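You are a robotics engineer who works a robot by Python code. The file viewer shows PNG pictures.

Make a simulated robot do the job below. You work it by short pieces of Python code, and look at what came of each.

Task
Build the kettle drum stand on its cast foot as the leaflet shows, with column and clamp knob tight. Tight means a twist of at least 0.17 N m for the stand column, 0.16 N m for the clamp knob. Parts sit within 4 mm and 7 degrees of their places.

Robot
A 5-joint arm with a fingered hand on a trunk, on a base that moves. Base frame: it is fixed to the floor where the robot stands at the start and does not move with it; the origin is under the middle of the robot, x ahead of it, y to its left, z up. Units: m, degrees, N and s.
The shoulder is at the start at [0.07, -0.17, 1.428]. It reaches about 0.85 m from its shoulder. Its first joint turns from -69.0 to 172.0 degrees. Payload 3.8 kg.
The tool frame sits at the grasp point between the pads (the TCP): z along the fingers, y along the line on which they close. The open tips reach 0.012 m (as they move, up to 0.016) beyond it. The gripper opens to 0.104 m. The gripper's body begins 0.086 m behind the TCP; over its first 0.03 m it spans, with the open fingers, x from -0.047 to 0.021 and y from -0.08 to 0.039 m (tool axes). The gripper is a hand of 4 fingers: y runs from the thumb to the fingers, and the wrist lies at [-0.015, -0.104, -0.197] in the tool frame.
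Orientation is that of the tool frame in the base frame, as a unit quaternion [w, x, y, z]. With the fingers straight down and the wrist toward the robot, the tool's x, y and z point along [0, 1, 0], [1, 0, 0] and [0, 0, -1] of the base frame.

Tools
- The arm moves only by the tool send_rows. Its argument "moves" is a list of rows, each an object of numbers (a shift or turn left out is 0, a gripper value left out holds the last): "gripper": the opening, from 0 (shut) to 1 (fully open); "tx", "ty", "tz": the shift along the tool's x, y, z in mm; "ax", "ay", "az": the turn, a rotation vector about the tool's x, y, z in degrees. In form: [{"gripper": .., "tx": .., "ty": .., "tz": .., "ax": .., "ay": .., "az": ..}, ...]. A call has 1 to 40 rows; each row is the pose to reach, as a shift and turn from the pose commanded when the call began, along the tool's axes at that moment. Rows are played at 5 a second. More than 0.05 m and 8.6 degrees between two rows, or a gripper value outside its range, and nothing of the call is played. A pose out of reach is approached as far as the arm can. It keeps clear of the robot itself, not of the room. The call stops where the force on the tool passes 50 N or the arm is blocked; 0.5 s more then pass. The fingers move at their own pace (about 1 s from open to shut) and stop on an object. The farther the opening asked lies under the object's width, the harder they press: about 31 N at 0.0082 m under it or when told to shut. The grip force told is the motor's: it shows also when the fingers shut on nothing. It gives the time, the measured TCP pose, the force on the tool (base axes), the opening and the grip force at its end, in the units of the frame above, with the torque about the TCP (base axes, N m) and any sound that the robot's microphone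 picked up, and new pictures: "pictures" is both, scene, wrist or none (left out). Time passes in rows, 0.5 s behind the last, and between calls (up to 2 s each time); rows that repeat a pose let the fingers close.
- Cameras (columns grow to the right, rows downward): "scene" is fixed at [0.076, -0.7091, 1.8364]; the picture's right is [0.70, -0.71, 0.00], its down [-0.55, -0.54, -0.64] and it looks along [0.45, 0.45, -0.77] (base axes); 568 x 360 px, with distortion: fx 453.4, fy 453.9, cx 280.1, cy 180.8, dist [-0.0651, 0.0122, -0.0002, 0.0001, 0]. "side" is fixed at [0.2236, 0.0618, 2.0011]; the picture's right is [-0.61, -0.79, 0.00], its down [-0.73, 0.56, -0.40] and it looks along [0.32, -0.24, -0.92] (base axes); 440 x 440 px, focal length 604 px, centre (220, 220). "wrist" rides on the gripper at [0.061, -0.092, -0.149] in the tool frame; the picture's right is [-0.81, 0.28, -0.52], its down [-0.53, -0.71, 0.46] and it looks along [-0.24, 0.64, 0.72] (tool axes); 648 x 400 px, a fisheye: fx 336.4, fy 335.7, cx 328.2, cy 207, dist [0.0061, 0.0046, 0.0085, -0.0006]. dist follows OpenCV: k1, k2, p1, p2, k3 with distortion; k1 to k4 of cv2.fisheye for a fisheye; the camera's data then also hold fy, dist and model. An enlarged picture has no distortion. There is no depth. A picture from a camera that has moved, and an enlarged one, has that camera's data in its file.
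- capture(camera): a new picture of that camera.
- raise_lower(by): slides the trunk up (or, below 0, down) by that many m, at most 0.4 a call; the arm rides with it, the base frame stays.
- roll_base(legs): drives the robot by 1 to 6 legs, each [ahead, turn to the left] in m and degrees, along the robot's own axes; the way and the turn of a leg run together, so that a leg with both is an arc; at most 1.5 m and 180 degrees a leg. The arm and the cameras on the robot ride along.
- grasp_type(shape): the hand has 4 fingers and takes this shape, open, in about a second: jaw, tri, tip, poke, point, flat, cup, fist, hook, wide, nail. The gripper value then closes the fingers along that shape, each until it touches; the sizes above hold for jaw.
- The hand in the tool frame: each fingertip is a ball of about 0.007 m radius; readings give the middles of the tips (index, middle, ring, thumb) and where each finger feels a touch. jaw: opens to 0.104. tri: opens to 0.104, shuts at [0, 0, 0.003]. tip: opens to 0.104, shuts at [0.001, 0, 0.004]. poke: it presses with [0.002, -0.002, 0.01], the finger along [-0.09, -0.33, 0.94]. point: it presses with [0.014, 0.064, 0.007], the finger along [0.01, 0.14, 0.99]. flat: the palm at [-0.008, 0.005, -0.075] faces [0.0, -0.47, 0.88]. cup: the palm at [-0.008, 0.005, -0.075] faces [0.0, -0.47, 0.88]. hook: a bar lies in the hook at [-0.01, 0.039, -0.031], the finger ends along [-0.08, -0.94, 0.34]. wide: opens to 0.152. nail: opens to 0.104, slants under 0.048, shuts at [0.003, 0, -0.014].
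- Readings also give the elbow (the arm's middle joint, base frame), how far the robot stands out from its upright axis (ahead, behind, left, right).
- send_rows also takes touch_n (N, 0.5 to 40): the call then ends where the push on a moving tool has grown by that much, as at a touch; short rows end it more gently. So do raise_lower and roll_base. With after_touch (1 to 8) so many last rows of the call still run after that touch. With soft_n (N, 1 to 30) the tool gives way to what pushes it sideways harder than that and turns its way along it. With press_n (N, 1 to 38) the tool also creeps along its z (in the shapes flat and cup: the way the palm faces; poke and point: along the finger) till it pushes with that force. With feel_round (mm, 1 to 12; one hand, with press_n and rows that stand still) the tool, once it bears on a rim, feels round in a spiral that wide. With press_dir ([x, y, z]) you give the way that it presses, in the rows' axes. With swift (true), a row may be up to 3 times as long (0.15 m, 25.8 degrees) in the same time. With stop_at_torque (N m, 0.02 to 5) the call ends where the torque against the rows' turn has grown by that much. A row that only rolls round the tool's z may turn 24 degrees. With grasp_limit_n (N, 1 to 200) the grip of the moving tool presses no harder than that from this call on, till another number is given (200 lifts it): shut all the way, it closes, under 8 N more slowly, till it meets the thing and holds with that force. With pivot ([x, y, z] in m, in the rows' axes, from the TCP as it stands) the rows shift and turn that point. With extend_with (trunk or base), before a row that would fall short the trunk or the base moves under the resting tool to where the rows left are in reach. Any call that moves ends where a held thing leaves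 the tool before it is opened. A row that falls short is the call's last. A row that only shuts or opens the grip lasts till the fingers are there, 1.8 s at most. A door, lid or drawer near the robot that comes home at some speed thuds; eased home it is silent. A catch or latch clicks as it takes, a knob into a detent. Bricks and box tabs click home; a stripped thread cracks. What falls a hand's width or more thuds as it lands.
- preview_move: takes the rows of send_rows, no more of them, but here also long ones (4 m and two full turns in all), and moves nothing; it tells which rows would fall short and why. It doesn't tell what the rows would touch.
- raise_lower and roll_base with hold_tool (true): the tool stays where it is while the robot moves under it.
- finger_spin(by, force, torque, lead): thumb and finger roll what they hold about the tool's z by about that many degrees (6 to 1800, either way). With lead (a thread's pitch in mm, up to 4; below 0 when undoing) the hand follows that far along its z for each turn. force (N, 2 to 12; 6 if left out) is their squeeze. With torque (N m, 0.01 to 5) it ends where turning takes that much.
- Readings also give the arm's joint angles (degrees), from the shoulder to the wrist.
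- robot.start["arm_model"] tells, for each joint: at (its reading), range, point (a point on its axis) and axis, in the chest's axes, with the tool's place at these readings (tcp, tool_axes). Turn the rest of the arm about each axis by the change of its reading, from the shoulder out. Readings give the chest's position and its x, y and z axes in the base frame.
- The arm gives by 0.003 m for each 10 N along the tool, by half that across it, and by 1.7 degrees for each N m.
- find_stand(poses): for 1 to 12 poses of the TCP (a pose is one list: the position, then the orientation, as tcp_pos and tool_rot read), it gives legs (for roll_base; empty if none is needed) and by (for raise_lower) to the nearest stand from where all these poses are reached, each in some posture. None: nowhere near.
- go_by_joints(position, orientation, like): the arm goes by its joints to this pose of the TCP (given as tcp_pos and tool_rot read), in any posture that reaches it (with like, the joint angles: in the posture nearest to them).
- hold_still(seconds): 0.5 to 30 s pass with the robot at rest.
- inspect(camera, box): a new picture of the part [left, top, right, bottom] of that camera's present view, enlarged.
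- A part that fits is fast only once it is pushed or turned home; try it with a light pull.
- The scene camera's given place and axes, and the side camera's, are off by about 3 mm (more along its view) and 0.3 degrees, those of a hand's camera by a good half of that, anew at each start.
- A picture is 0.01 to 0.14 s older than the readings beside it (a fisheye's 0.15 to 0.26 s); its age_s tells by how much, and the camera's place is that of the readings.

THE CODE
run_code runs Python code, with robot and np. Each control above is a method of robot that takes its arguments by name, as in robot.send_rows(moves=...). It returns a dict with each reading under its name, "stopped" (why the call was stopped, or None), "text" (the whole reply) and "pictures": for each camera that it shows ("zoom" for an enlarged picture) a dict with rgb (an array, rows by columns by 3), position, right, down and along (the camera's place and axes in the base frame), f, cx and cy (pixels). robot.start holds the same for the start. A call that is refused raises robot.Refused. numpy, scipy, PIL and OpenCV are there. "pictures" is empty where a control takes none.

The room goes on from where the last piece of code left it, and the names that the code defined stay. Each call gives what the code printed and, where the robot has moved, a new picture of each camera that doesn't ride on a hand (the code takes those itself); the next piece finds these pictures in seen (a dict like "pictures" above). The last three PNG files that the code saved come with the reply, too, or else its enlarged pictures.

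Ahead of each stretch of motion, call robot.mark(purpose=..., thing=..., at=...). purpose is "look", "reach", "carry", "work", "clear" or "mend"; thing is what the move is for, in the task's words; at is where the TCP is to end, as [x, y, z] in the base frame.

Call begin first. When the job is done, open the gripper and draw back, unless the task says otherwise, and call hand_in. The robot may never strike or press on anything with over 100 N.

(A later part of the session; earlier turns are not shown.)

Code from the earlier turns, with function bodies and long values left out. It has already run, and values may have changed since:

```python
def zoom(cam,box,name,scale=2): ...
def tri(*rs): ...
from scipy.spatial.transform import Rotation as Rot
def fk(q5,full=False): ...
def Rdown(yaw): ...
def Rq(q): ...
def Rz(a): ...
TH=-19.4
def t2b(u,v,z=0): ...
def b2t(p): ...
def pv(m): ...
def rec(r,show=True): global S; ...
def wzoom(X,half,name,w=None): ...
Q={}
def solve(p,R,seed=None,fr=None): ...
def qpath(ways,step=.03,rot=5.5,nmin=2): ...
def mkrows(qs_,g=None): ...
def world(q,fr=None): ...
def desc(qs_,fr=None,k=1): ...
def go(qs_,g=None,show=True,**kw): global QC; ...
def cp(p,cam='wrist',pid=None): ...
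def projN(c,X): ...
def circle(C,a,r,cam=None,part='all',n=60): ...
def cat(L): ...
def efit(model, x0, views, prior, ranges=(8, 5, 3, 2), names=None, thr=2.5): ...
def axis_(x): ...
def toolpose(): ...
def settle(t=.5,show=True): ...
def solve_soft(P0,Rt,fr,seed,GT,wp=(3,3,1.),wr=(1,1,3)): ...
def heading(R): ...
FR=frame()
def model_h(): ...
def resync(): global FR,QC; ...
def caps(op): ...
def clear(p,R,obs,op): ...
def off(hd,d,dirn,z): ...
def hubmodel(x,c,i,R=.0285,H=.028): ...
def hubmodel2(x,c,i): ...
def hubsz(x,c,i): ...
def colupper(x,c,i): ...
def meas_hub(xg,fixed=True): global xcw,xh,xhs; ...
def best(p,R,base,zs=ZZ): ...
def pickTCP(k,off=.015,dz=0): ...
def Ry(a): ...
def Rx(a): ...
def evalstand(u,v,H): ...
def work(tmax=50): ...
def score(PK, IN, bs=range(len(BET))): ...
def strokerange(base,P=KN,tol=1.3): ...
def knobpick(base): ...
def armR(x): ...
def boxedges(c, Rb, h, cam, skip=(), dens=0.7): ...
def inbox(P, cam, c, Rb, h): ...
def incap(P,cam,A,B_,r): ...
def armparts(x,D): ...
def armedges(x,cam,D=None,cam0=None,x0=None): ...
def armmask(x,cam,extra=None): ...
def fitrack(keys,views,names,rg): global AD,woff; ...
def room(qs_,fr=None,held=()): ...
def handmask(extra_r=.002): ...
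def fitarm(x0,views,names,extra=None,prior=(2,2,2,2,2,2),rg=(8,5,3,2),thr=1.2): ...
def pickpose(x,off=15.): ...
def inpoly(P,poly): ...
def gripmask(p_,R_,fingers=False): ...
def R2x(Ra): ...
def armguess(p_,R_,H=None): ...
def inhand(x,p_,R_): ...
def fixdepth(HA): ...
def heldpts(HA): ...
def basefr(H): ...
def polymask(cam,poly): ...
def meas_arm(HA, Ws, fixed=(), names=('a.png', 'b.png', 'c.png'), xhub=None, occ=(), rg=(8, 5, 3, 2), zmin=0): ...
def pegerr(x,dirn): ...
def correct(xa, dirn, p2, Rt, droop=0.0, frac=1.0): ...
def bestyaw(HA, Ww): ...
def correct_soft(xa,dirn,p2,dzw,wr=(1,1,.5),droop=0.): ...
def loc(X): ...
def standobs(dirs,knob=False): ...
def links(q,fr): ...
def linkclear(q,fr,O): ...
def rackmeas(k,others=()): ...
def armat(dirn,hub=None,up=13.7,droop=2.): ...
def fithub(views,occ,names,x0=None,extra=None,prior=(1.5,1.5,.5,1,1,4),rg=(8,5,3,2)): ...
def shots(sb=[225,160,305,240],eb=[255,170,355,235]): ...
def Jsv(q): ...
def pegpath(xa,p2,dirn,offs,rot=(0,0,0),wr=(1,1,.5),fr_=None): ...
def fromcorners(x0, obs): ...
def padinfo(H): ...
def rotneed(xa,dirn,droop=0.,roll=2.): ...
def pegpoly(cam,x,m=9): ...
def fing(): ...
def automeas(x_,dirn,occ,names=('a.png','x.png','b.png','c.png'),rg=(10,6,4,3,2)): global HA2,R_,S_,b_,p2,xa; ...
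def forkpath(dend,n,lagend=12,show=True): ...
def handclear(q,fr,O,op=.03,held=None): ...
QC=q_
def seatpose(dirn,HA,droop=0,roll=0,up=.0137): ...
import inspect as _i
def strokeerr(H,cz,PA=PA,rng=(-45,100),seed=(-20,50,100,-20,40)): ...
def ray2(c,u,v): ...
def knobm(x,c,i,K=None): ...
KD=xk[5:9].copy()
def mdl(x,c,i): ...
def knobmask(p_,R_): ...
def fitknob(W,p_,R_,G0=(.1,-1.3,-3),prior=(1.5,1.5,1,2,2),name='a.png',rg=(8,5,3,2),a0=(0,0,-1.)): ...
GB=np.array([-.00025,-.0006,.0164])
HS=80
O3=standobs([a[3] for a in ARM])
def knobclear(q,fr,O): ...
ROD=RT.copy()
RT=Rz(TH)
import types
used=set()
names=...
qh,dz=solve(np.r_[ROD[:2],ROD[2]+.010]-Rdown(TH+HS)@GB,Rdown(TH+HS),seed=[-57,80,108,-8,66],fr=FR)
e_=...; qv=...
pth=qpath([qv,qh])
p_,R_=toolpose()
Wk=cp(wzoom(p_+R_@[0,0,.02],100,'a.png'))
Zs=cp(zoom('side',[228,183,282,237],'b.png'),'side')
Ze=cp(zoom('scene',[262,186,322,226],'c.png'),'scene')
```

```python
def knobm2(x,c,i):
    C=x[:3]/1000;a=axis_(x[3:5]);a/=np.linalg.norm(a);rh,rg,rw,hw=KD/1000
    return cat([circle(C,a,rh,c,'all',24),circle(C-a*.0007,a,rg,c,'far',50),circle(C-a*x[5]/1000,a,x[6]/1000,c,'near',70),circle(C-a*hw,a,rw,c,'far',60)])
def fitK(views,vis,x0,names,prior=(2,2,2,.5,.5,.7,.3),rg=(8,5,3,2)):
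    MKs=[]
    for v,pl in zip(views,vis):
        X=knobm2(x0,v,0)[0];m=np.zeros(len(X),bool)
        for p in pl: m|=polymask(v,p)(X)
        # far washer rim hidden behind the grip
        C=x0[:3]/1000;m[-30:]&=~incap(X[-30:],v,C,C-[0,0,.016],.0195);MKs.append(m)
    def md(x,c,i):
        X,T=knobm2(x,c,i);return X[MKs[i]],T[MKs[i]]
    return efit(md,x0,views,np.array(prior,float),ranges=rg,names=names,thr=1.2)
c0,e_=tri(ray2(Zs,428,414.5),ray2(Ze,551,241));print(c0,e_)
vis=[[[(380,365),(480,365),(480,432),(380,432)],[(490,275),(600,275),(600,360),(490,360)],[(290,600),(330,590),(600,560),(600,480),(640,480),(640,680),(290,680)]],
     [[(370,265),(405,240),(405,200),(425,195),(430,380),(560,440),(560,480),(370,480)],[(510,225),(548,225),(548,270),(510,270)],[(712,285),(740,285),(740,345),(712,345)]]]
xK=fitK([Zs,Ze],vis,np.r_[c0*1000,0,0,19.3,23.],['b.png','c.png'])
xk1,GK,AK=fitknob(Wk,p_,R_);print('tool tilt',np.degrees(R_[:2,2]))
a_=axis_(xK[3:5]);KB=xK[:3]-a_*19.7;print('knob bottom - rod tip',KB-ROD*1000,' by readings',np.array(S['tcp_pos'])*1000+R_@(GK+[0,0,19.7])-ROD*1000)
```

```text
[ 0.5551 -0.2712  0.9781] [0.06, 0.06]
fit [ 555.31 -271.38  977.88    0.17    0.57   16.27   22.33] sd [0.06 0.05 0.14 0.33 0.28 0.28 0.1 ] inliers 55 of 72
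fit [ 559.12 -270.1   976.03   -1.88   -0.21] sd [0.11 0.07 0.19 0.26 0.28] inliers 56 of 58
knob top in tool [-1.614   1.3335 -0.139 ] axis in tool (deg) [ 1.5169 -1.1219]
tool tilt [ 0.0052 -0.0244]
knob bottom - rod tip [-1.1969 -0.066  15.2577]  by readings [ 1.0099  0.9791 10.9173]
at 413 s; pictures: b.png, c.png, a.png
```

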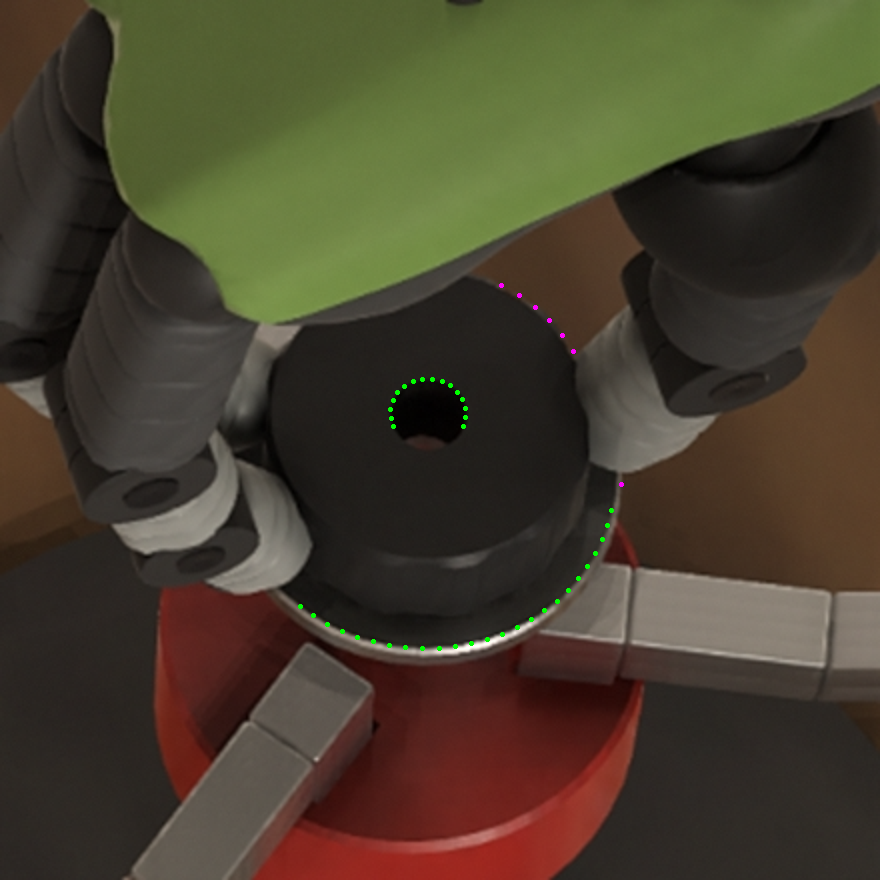

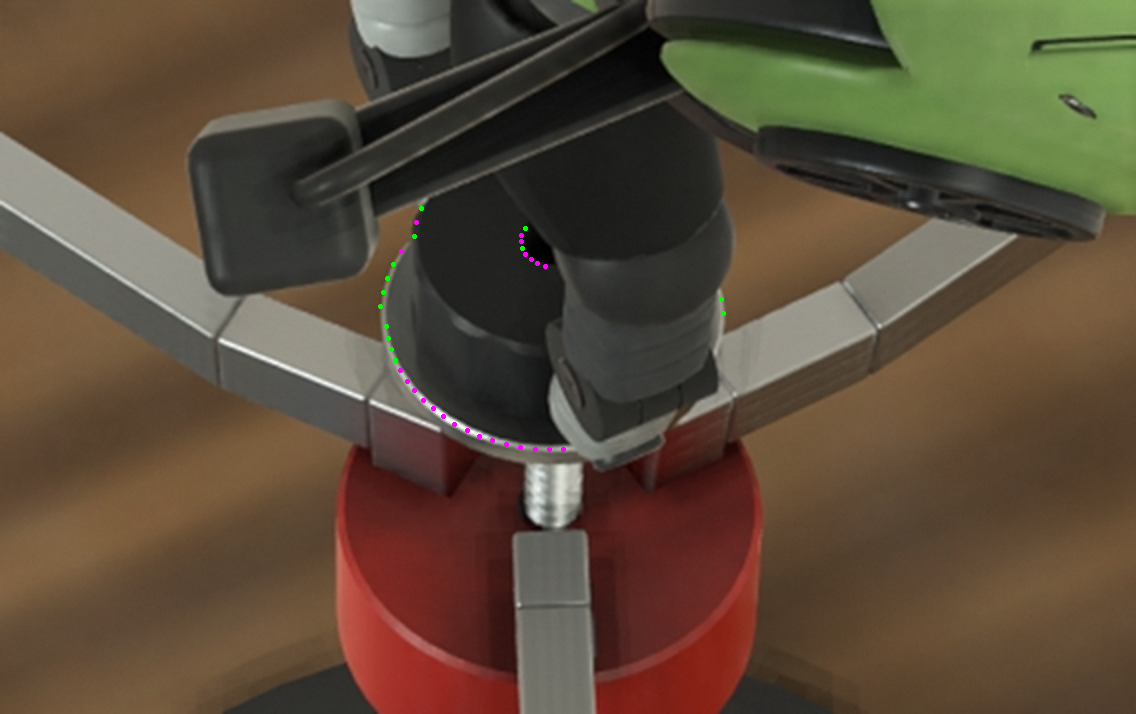

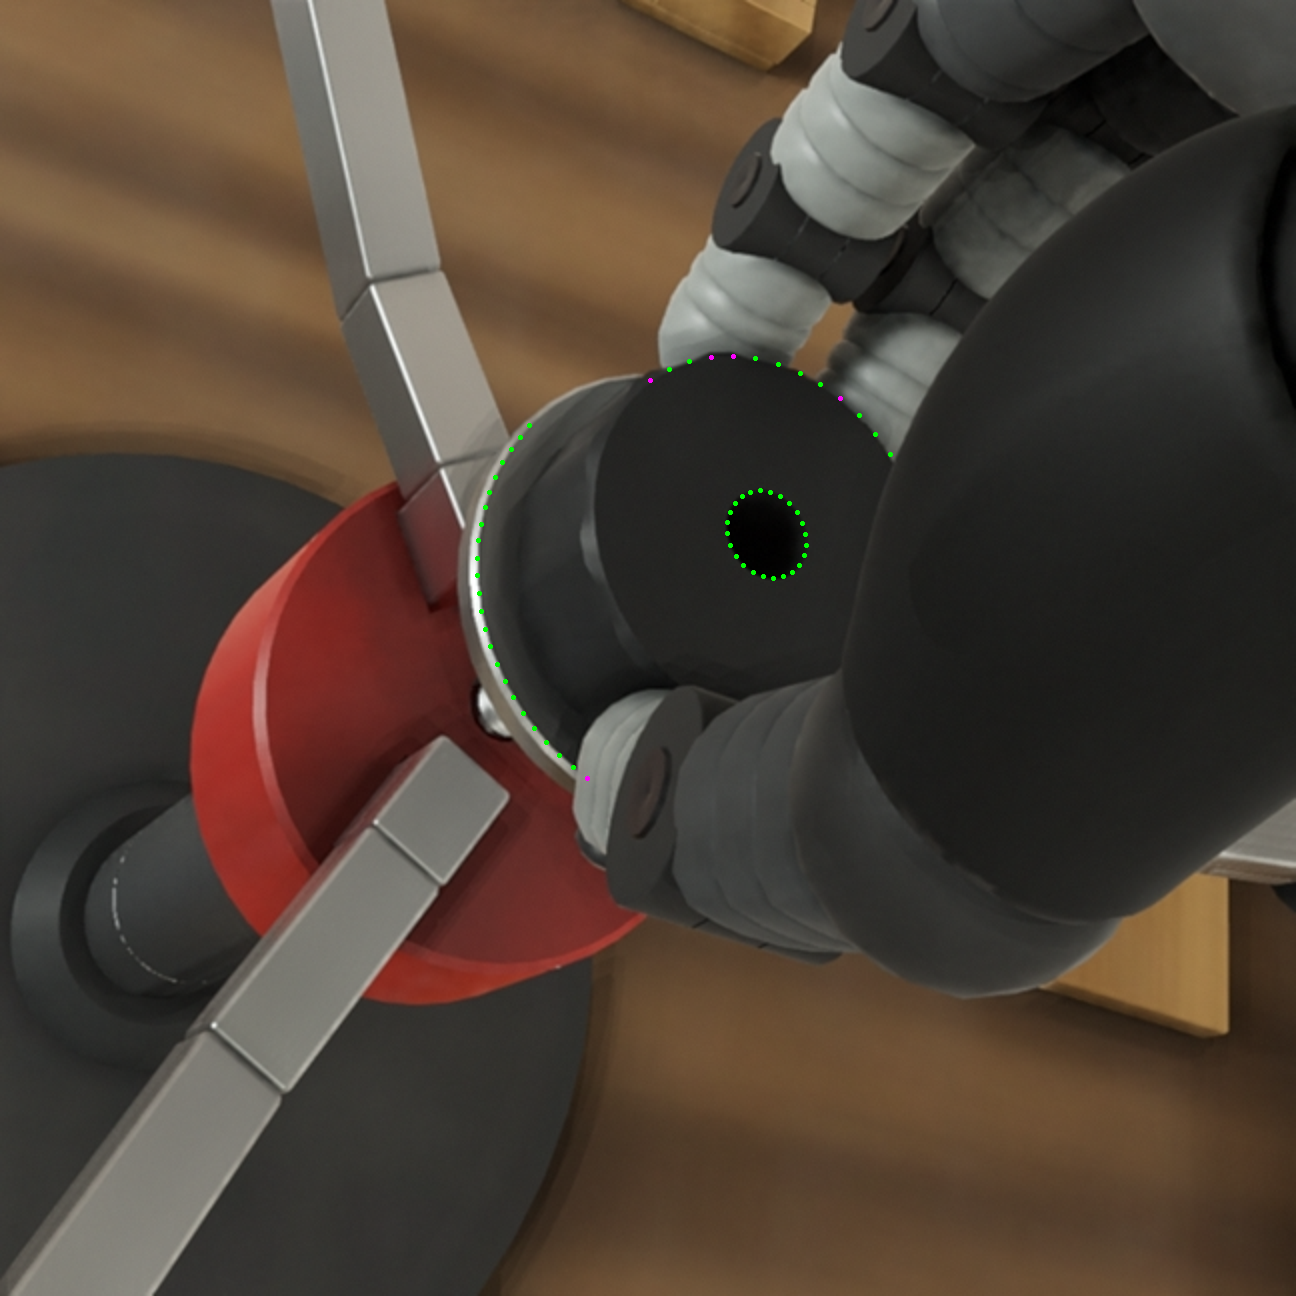

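```python
dxy=(ROD*1000-KB)[:2]/1000
resync();p0,R0=world(QC,FR);q,e_=solve_soft(p0+R0@GB+np.r_[dxy,0],Rdown(heading(R0)+TH),FR,QC,GB,wp=(10,10,.3),wr=(3,3,1)) if abs(heading(R0)-80)<3 else (None,None)
print(heading(R0),q,e_)
go([QC+(q-QC)*.6,q],show=False)
rec(robot.raise_lower(by=-.012),False);settle(show=False);resync();print(S['tcp_pos'],S['mean force'])
def kshot():
    global Zs,Ze,Wk,p_,R_
    p_,R_=toolpose();Wk=cp(wzoom(p_+R_@[0,0,.015],90,'a.png'))
    Zs=cp(zoom('side',[228,185,282,239],'b.png'),'side');Ze=cp(zoom('scene',[262,188,322,228],'c.png'),'scene')
Zs0,Ze0,vis0,xK0=Zs,Ze,vis,xK.copy()
kshot()
```

```text
80.06954196685724 [-41.3861  52.3054 120.9847 -62.2081  85.2241] [ 0.0039  0.0007  2.2665 -0.0118  0.5562  0.1293]
Traceback (most recent call last):
  File "code178", line 4, in <module>
    go([QC+(q-QC)*.6,q],show=False)
    ~~^^^^^^^^^^^^^^^^^^^^^^^^^^^^^
  File "code29", line 36, in go
    assert t.startswith('every row'),t
           ~~~~~~~~~~~~^^^^^^^^^^^^^
AssertionError: would fall short: row 1 (row 1: the arm can't take that pose from this posture; short by 0.012 m and 29.0 degrees; another posture of the arm reaches the last pose; with extend_with the robot looks for a place from which the rows are in reach)
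at 413 s; pictures: scene, side
```

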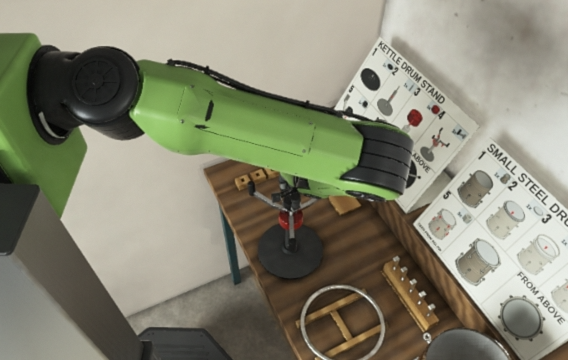

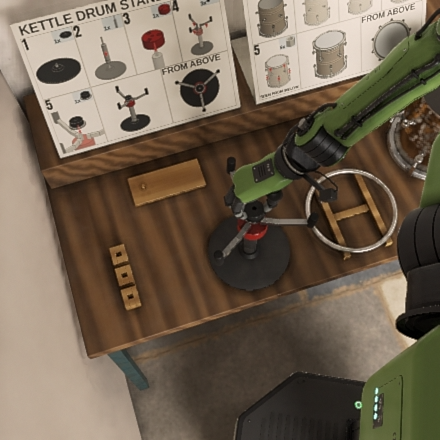

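```python
gl=set()
for k,v in list(globals().items()):
    if isinstance(v,types.FunctionType) and v.__globals__ is globals():
        for n_ in names(v.__code__):
            if n_ in globals() and not callable(globals()[n_]) and not isinstance(globals()[n_],types.ModuleType): gl.add(n_)
print(sorted(gl))
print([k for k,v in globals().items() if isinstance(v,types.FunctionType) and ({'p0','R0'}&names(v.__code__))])
print(robot.start['arm_model'])
```

```text
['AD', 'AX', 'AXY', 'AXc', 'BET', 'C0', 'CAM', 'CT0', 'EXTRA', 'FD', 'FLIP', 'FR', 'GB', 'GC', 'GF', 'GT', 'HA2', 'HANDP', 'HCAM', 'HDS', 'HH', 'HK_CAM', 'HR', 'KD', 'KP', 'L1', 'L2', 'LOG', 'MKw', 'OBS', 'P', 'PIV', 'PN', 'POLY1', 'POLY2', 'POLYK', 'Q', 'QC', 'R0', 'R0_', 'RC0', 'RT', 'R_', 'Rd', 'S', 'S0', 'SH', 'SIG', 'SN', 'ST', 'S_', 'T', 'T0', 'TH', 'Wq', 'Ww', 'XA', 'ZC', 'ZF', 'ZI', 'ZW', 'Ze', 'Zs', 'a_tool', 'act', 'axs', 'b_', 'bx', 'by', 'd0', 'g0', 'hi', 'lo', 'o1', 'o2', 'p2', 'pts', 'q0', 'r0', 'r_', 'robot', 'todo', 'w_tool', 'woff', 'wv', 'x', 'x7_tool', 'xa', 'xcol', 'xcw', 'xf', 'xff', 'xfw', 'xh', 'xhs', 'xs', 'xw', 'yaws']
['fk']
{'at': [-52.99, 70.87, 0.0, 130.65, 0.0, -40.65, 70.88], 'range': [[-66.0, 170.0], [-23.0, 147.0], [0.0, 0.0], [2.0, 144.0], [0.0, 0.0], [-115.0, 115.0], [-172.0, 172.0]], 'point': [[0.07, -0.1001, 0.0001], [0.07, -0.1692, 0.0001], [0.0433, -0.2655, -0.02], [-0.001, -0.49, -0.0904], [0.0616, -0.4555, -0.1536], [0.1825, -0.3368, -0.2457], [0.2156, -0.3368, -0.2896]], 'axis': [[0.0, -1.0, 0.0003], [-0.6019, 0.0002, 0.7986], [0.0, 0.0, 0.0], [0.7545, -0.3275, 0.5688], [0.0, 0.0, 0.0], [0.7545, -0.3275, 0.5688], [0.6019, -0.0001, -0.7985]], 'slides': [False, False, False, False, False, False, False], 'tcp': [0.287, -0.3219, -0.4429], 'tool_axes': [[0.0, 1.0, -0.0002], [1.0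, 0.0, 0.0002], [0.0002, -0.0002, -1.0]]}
at 413 s; pictures: none, as the robot has not moved
```

```python
Rw=R0.copy();R0=np.eye(3);R0=(Rz(FR[1])@fk(QC)[1]).T@Rw;print(R0.round(5))
resync();pc_,Rc_=world(QC,FR);print(pc_,heading(Rc_),np.degrees(Rot.from_matrix(Rc_.T@Rq(S['tool_rot'])).as_rotvec()),FR,S['chest position'])
q,e_=solve_soft(pc_+Rc_@GB+np.r_[dxy,0],Rdown(heading(Rc_)+TH),FR,QC,GB,wp=(10,10,.3),wr=(3,3,1));print(dxy,q,QC,e_);print(mkrows([QC+(q-QC)*.6,q]))
```

```text
[[ 0.      1.      0.0002]
 [ 1.      0.     -0.0002]
 [-0.0002  0.0002 -1.    ]]
[ 0.5554 -0.2709  0.9734] 80.06954196685724 [ 0.1553 -0.1625 -0.0065] (array([ 0.0744, -0.1743,  1.4644]), np.float64(43.63462603141721)) [0.0734, -0.1739, 1.4655]
[0.0012 0.0001] [-56.591   77.0041 106.9036  -6.4762  63.0668] [-56.7  77.  107.   -6.5  63.1] [-0.0001 -0.0001  0.1986  0.0029 -0.0031 -0.009 ]
[{'tx': -0.5883630739049386, 'ty': 0.37403625379433747, 'tz': -0.12056999026785524, 'ax': -0.04240105568138697, 'ay': -0.0634629265912576, 'az': 0.005374542596062726}, {'tx': -0.9806160373161488, 'ty': 0.6232661586217556, 'tz': -0.20147434807503542, 'ax': -0.07066292879897852, 'ay': -0.10576561777717534, 'az': 0.008985963309269727}]
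at 413 s; pictures: none, as the robot has not moved
```

```python
go([QC+(q-QC)*.6,q],show=False)
rec(robot.raise_lower(by=-.013),False);settle(show=False);resync();print(S['tcp_pos'],S['mean force'])
def kshot():
    global Zs,Ze,Wk,p_,R_
    p_,R_=toolpose();Wk=cp(wzoom(p_+R_@[0,0,.015],90,'a.png'))
    Zs=cp(zoom('side',[228,185,282,239],'b.png'),'side');Ze=cp(zoom('scene',[262,188,322,228],'c.png'),'scene')
Zs0,Ze0,vis0,xK0=Zs,Ze,vis,xK.copy()
kshot()
def shiftvis(xg):
    out=[]
    for v,v0,pl in zip([Zs,Ze],[Zs0,Ze0],vis0):
        d=2*(projN(v,xg[None,:3]/1000)-projN(v0,xK0[None,:3]/1000))[0];out.append([[tuple(np.array(p)+d) for p in P_] for P_ in pl])
    return out
xg=xK0+np.r_[1.2,0,-12.8,0,0,0,0]
xK=fitK([Zs,Ze],shiftvis(xg),xg,['b.png','c.png'],prior=(2,2,2,.3,.3,.1,.1),rg=(6,4,3,2))
KB=xK[:3]-axis_(xK[3:5])*19.7;print('knob bottom - rod tip',KB-ROD*1000)
```

```text
[0.5574, -0.2704, 0.9614] [-0.06, -0.23, -0.4]
fit [ 556.   -270.78  965.89    0.18    0.8    16.2    22.4 ] sd [0.05 0.04 0.11 0.24 0.2  0.09 0.05] inliers 60 of 74
knob bottom - rod tip [-0.5123  0.4577  3.2724]
at 415 s; pictures: scene, side, a.png, b.png, c.png
```

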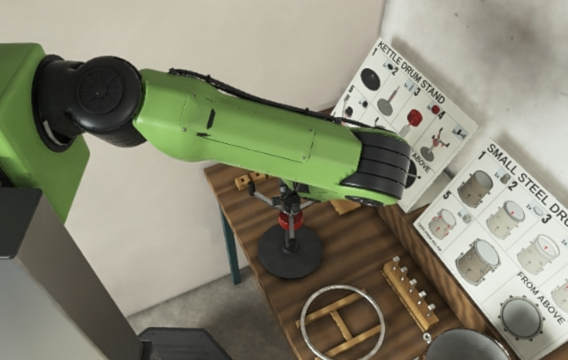

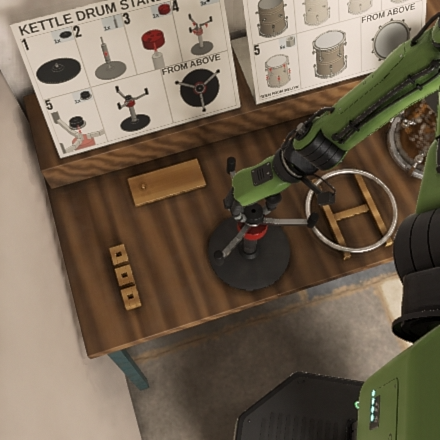

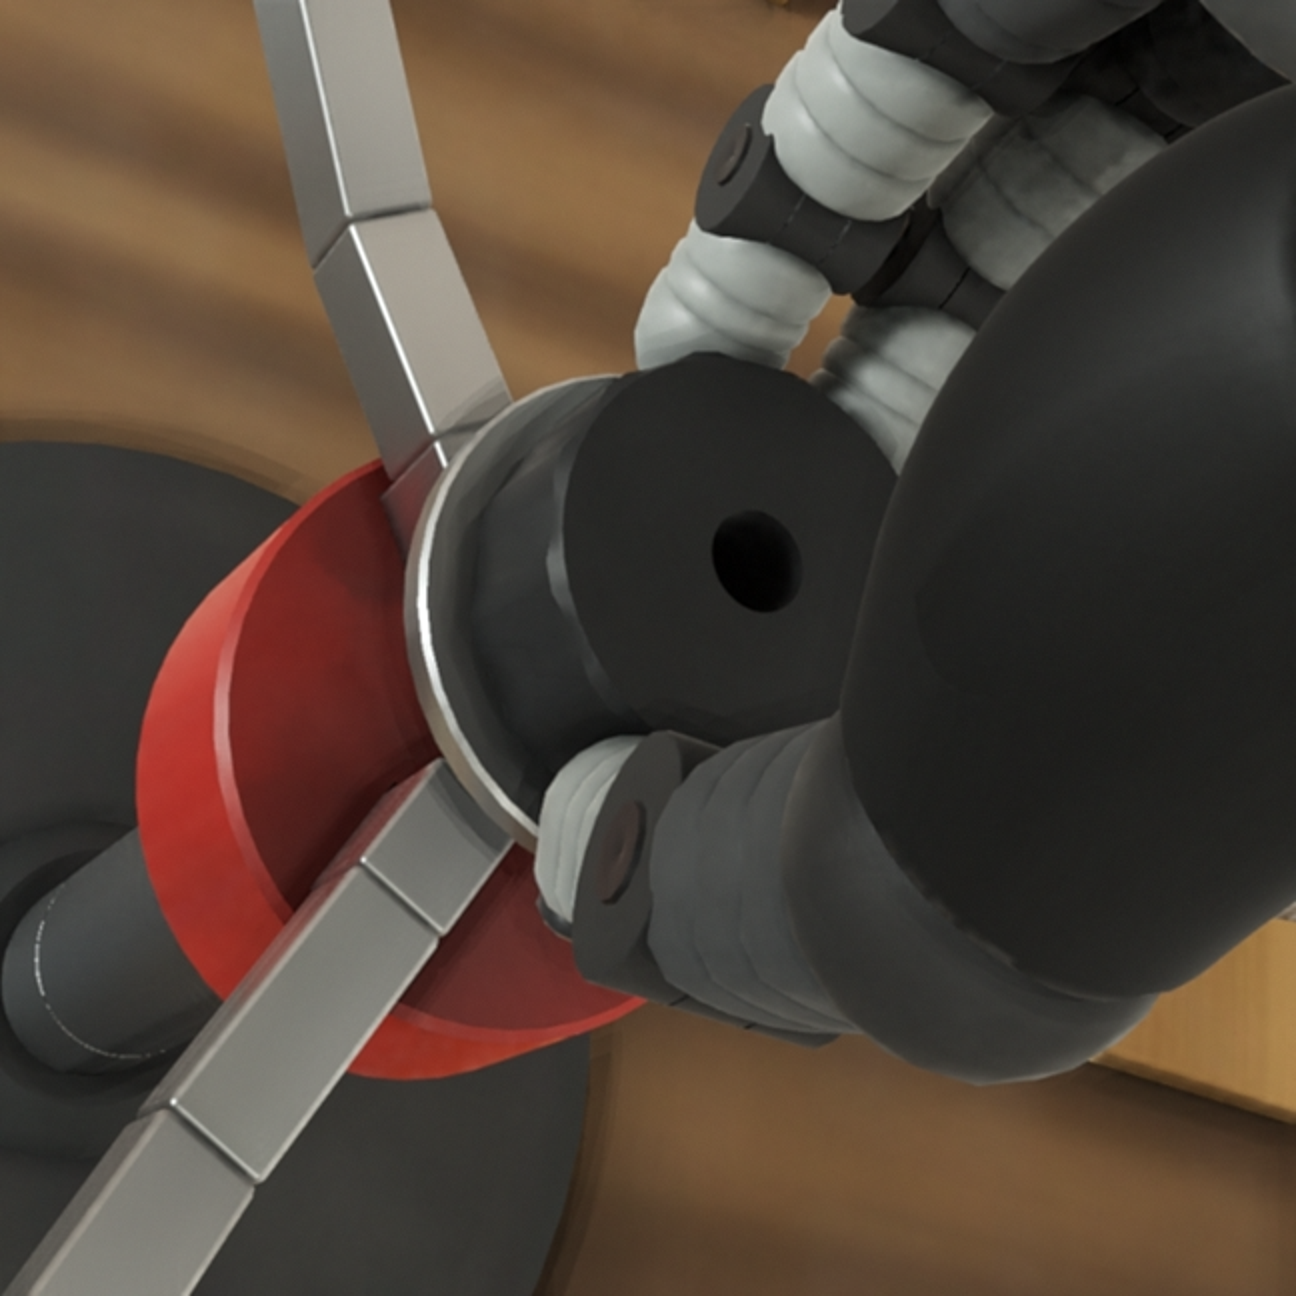

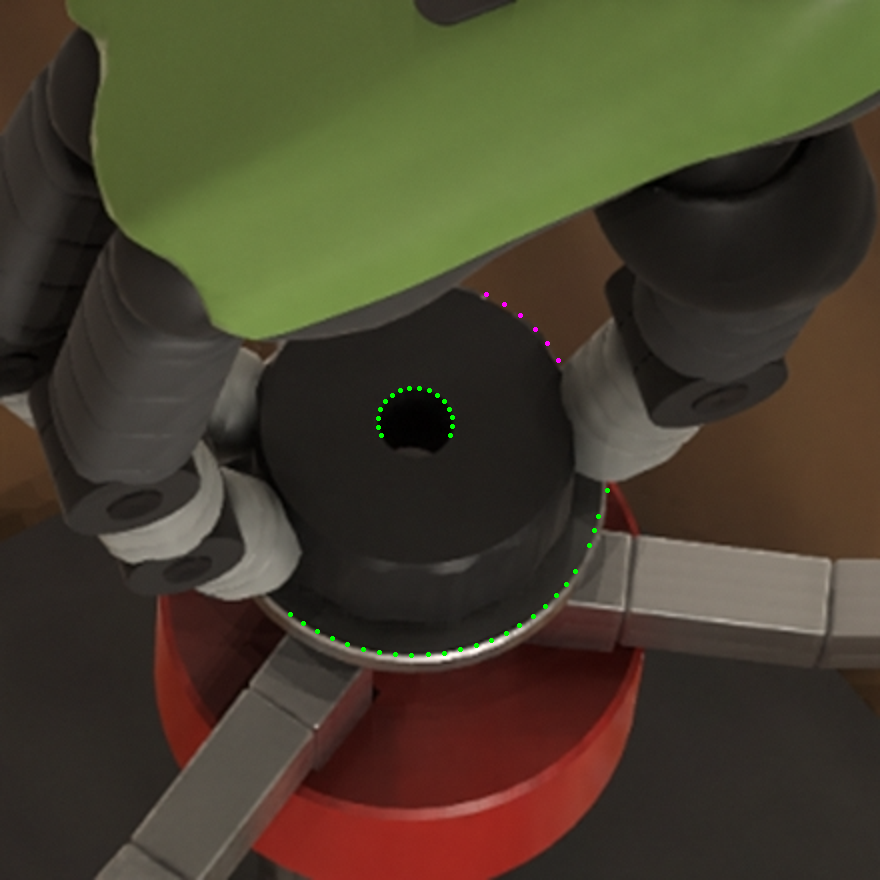

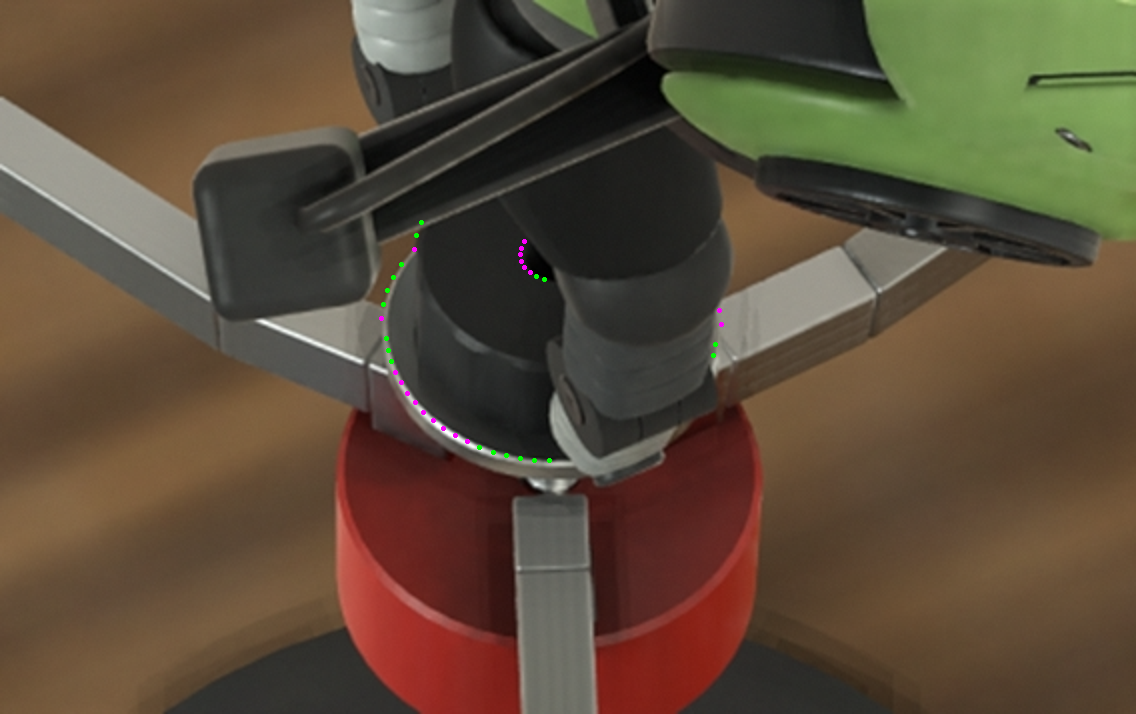

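```python
rec(robot.raise_lower(by=-.012,touch_n=3),False);print(S['stopped']);settle(show=False);resync();print(S['tcp_pos'],S['mean force'],S['wrist_torque'])
kshot();xg=xK+np.r_[0,0,(S['tcp_pos'][2]-.9614)*1000,0,0,0,0]
xK=fitK([Zs,Ze],shiftvis(xg),xg,['b.png','c.png'],prior=(2,2,2,1,1,.1,.1),rg=(6,4,3,2))
KB=xK[:3]-axis_(xK[3:5])*19.7;print('knob bottom - rod tip',KB-ROD*1000)
```

```text
the force on the tool changed by as much as was asked; the commanded pose is now the measured one
[0.5562, -0.2698, 0.9522] [-0.28, 0.91, -1.11] [0.0, -0.02, 0.0]
fit [ 556.08 -271.32  957.04   -0.25    0.76   16.13   22.38] sd [0.08 0.05 0.15 0.41 0.3  0.09 0.05] inliers 58 of 75
knob bottom - rod tip [-0.2885 -0.0676 -5.5802]
at 417 s; pictures: scene, side, a.png, b.png, c.png
```

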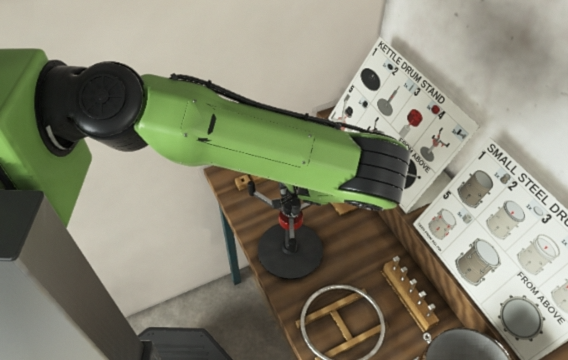

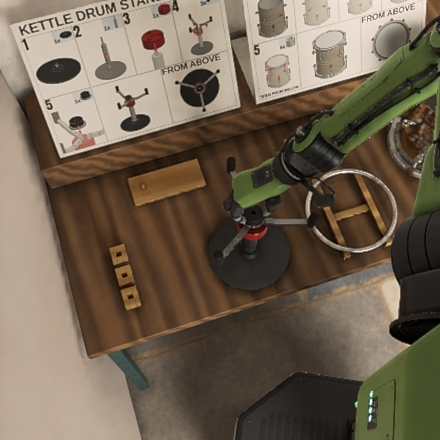

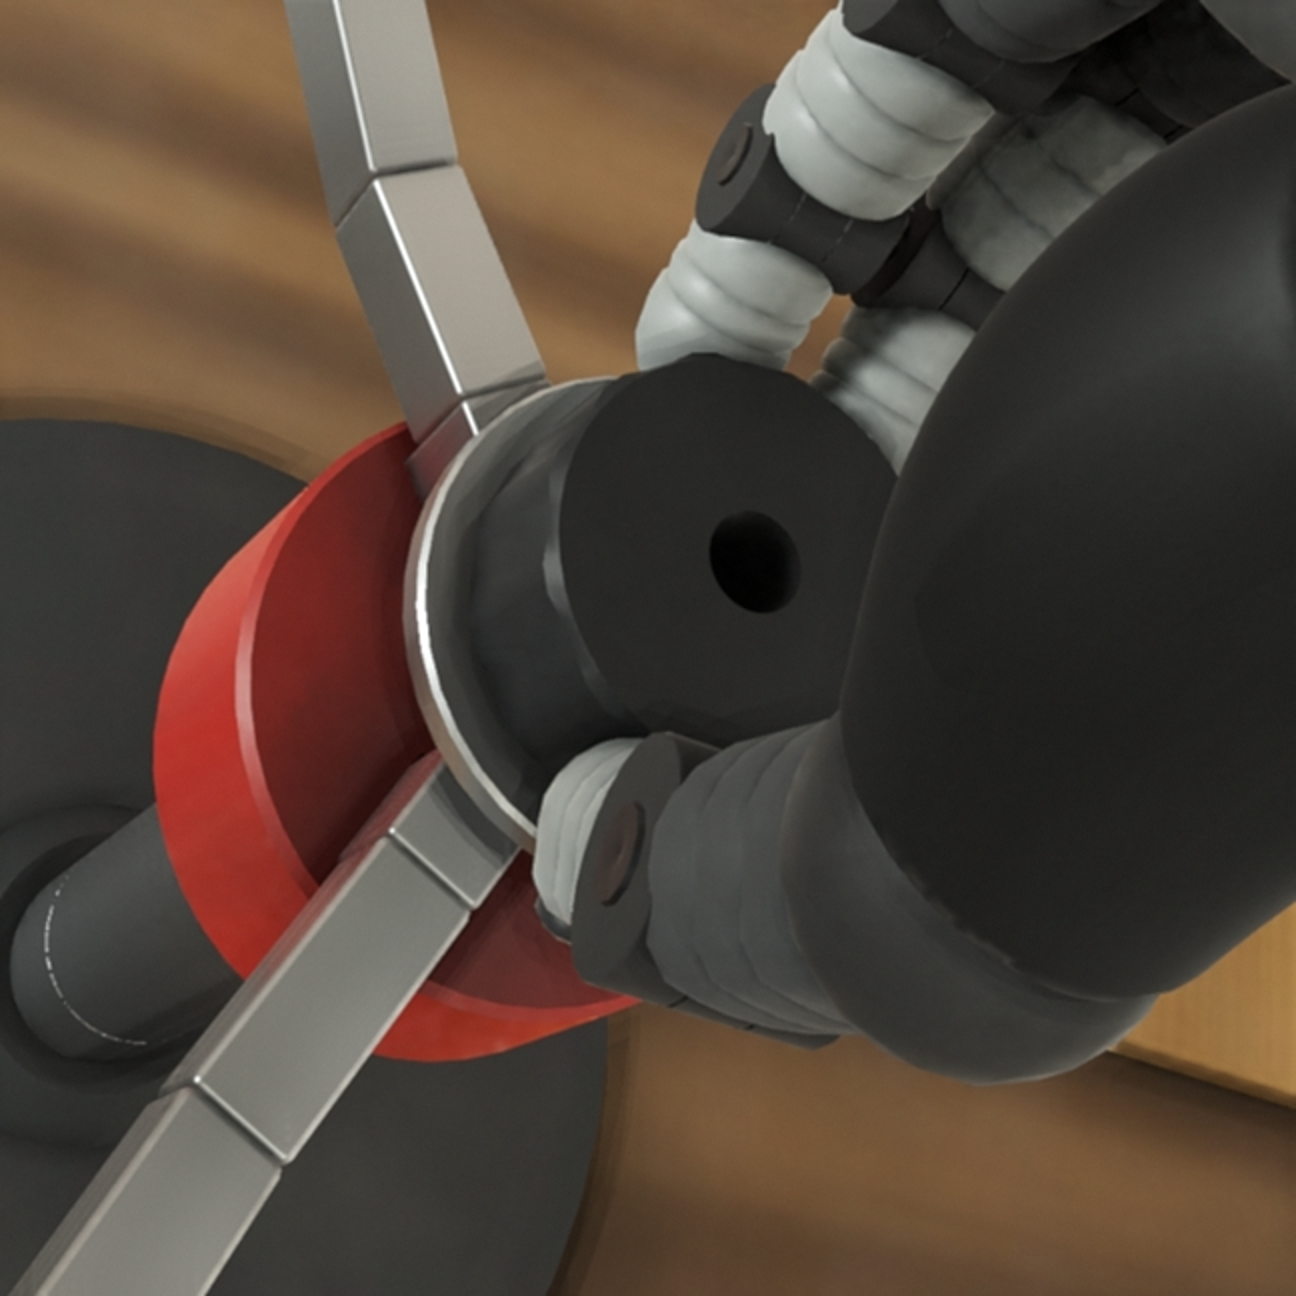

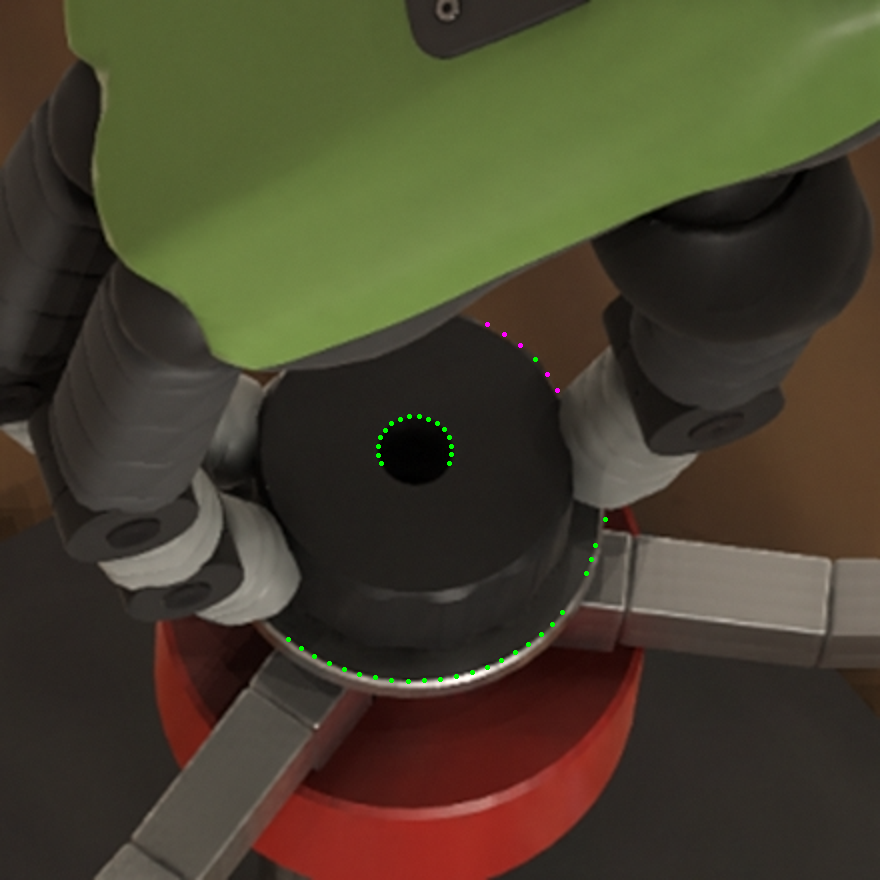

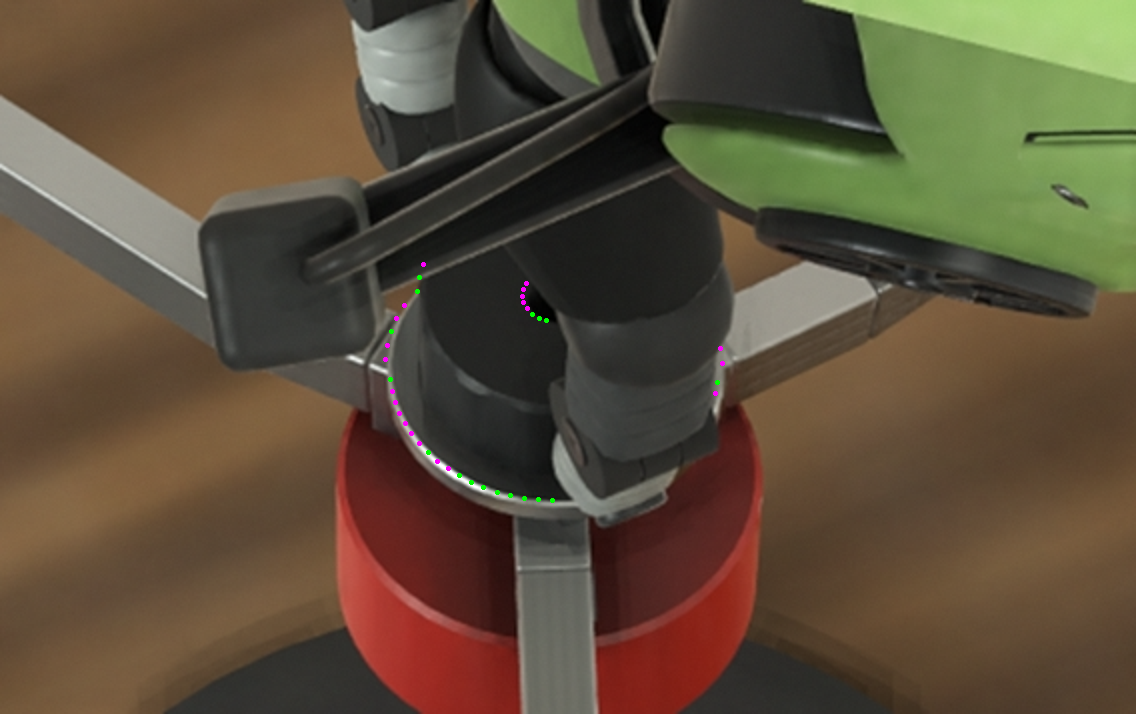

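```python
GKN=np.array([-.00025,-.0006,.004])
resync();pc_,Rc_=world(QC,FR);PS=pc_+Rc_@GKN;print(PS,heading(Rc_),FR)
def stroke2(h0,h1,P0,q,press=0.,drop=0.,step=7.4,G=None):
    G=GKN if G is None else G
    n=int(np.ceil(abs(h1-h0)/step*1.12));out=[];Es=[]
    for s in np.arange(1,n+1)/n:
        s=0.75*s+0.25*(3*s*s-2*s**3)
        q,e=solve_soft(P0-[0,0,drop*s+press*min(1,s/.08)],Rdown(TH+h0+(h1-h0)*s),FR,q,G,wp=(3,3,2),wr=(1,1,3));out.append(q);Es.append(e)
    return out,np.array(Es)
pth,Es=stroke2(model_h(),-40,PS,QC,press=.0012,drop=.0006)
for q,e in zip(pth,Es): print(q.round(1),e.round(1),round(handclear(q,FR,O3[2:],.045),3),round(linkclear(q,FR,O3),3))
print(pv(mkrows(pth))[:300]);room(pth,FR)
```

```text
[ 0.5561 -0.2704  0.9482] 80.08078184121779 (array([ 0.0743, -0.1732,  1.4428]), np.float64(43.63857980728203))
[-56.2  76.1 108.5 -11.1  66.3] [ 0.   0.  -0.1 -0.6  0.5  0. ] 0.009 0.058
[-55.4  74.5 110.2 -16.1  69.1] [ 0.   0.  -0.1 -0.9  0.7  0. ] 0.008 0.057
[-54.5  72.7 112.  -21.6  71.9] [ 0.   0.  -0.1 -1.1  0.9  0. ] 0.008 0.057
[-53.3  70.3 113.6 -27.1  74.5] [ 0.   0.  -0.1 -1.   0.9 -0. ] 0.009 0.057
[-51.8  67.5 115.2 -32.9  76.8] [ 0.   0.  -0.  -0.8  0.8 -0. ] 0.009 0.057
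[-49.9  64.3 116.7 -38.8  78.8] [ 0.   0.  -0.  -0.5  0.7 -0. ] 0.009 0.057
[-47.8  60.8 118.  -45.   80.5] [ 0.   0.  -0.  -0.2  0.5 -0. ] 0.007 0.057
[-45.3  57.1 119.1 -51.5  82. ] [ 0.   0.  -0.  -0.1  0.4 -0. ] 0.006 0.057
[-42.7  53.6 120.  -58.   83.6] [ 0.   0.   0.  -0.   0.4  0. ] 0.005 0.057
[-39.9  50.2 120.5 -64.5  85.3] [ 0.  -0.   0.   0.   0.7  0. ] 0.005 0.057
[-37.   47.3 120.7 -70.7  87.4] [ 0.  -0.   0.   0.2  1.   0. ] 0.005 0.057
[-34.3  44.6 120.6 -76.6  89.8] [ 0.  -0.   0.   0.5  1.4  0. ] 0.007 0.057
[-31.6  42.3 120.2 -82.1  92.6] [ 0.  -0.   0.   0.9  1.7  0. ] 0.005 0.057
[-29.   40.4 119.6 -87.2  95.5] [ 0.  -0.   0.   1.3  1.9  0. ] 0.005 0.057
[-26.6  38.6 118.8 -91.9  98.6] [ 0.  -0.   0.   1.6  2.   0. ] 0.005 0.057
[-24.3  37.1 117.9 -96.2 101.7] [ 0.  -0.   0.   1.9  2.   0. ] 0.006 0.057
[ -22.1   35.8  116.8 -100.2  104.9] [ 0.  -0.   0.   2.1  1.9 -0. ] 0.007 0.057
[ -20.1   34.7  115.7 -103.7  107.9] [ 0.  -0.   0.   2.1  1.8 -0. ] 0.008 0.057
[ -18.3   33.7  114.5 -106.8  110.8] [ 0.  -0.   0.   2.   1.5 -0. ] 0.009 0.057
every row is in reach
max v -0.254  max u 0.177  min z 0.937
at 417 s; pictures: scene, side
```

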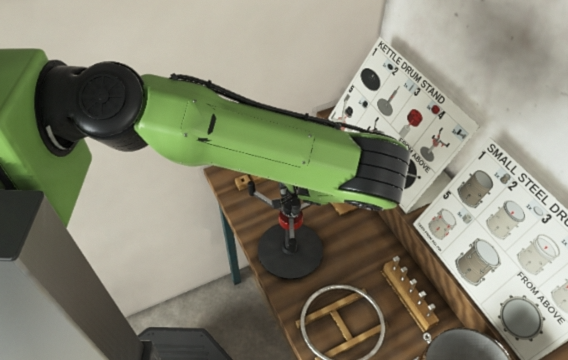

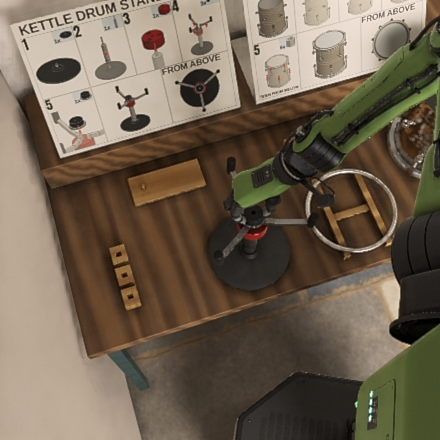

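```python
robot.mark(purpose='work',thing='clamp knob',at=[0.5563,-0.2712,0.950])
go(pth,show=False,stop_at_torque=.15);print(S['text'])
settle(show=False);print(S['mean force'],S['wrist_torque'])
kshot()
```

```text
time: 421.5
tcp_pos: [0.5569, -0.2721, 0.9515]
tool_rot: [-0.017, 0.965, 0.263, -0.009]
contact_force: [-0.9, -2.2, 2.2]
wrist_torque: [-0.09, -0.02, -0.03]
grip_width: 0.0283
gripper_force: 14.0
shape: tri
fingertips: [[0.0088, 0.0203, 0.0043], [-0.0089, 0.0201, 0.0041], [-0.0252, -0.0037, -0.0663], [-0.0013, -0.0241, 0.003]]
touch: [[0.0063, 0.016, 0.0038], [-0.0069, 0.016, 0.0048], -, [-0.0003, -0.0196, 0.0032]]
joint angles: [-18.2, 33.9, 0.0, 114.5, 0.0, -107.2, 110.7]
elbow: [0.327, -0.4251, 1.1645]
joints allow a turn about the tool's z of: [0.0, -40.0]
trunk travel left (down, up): [-0.895, 0.045]
robot x, y, heading: [0.0747, -0.1758, 43.5]
stands out: [0.385, 0.272, 0.309, 0.462]
chest position: [0.0742, -0.1731, 1.4435]
chest axes: [[0.7237, 0.6901, -0.0001], [-0.6901, 0.7237, 0.0001], [0.0002, 0.0, 1.0]]
[-0.16, -1.85, 1.65] [-0.09, -0.07, 0.02]
at 422 s; pictures: scene, side, a.png, b.png, c.png
```

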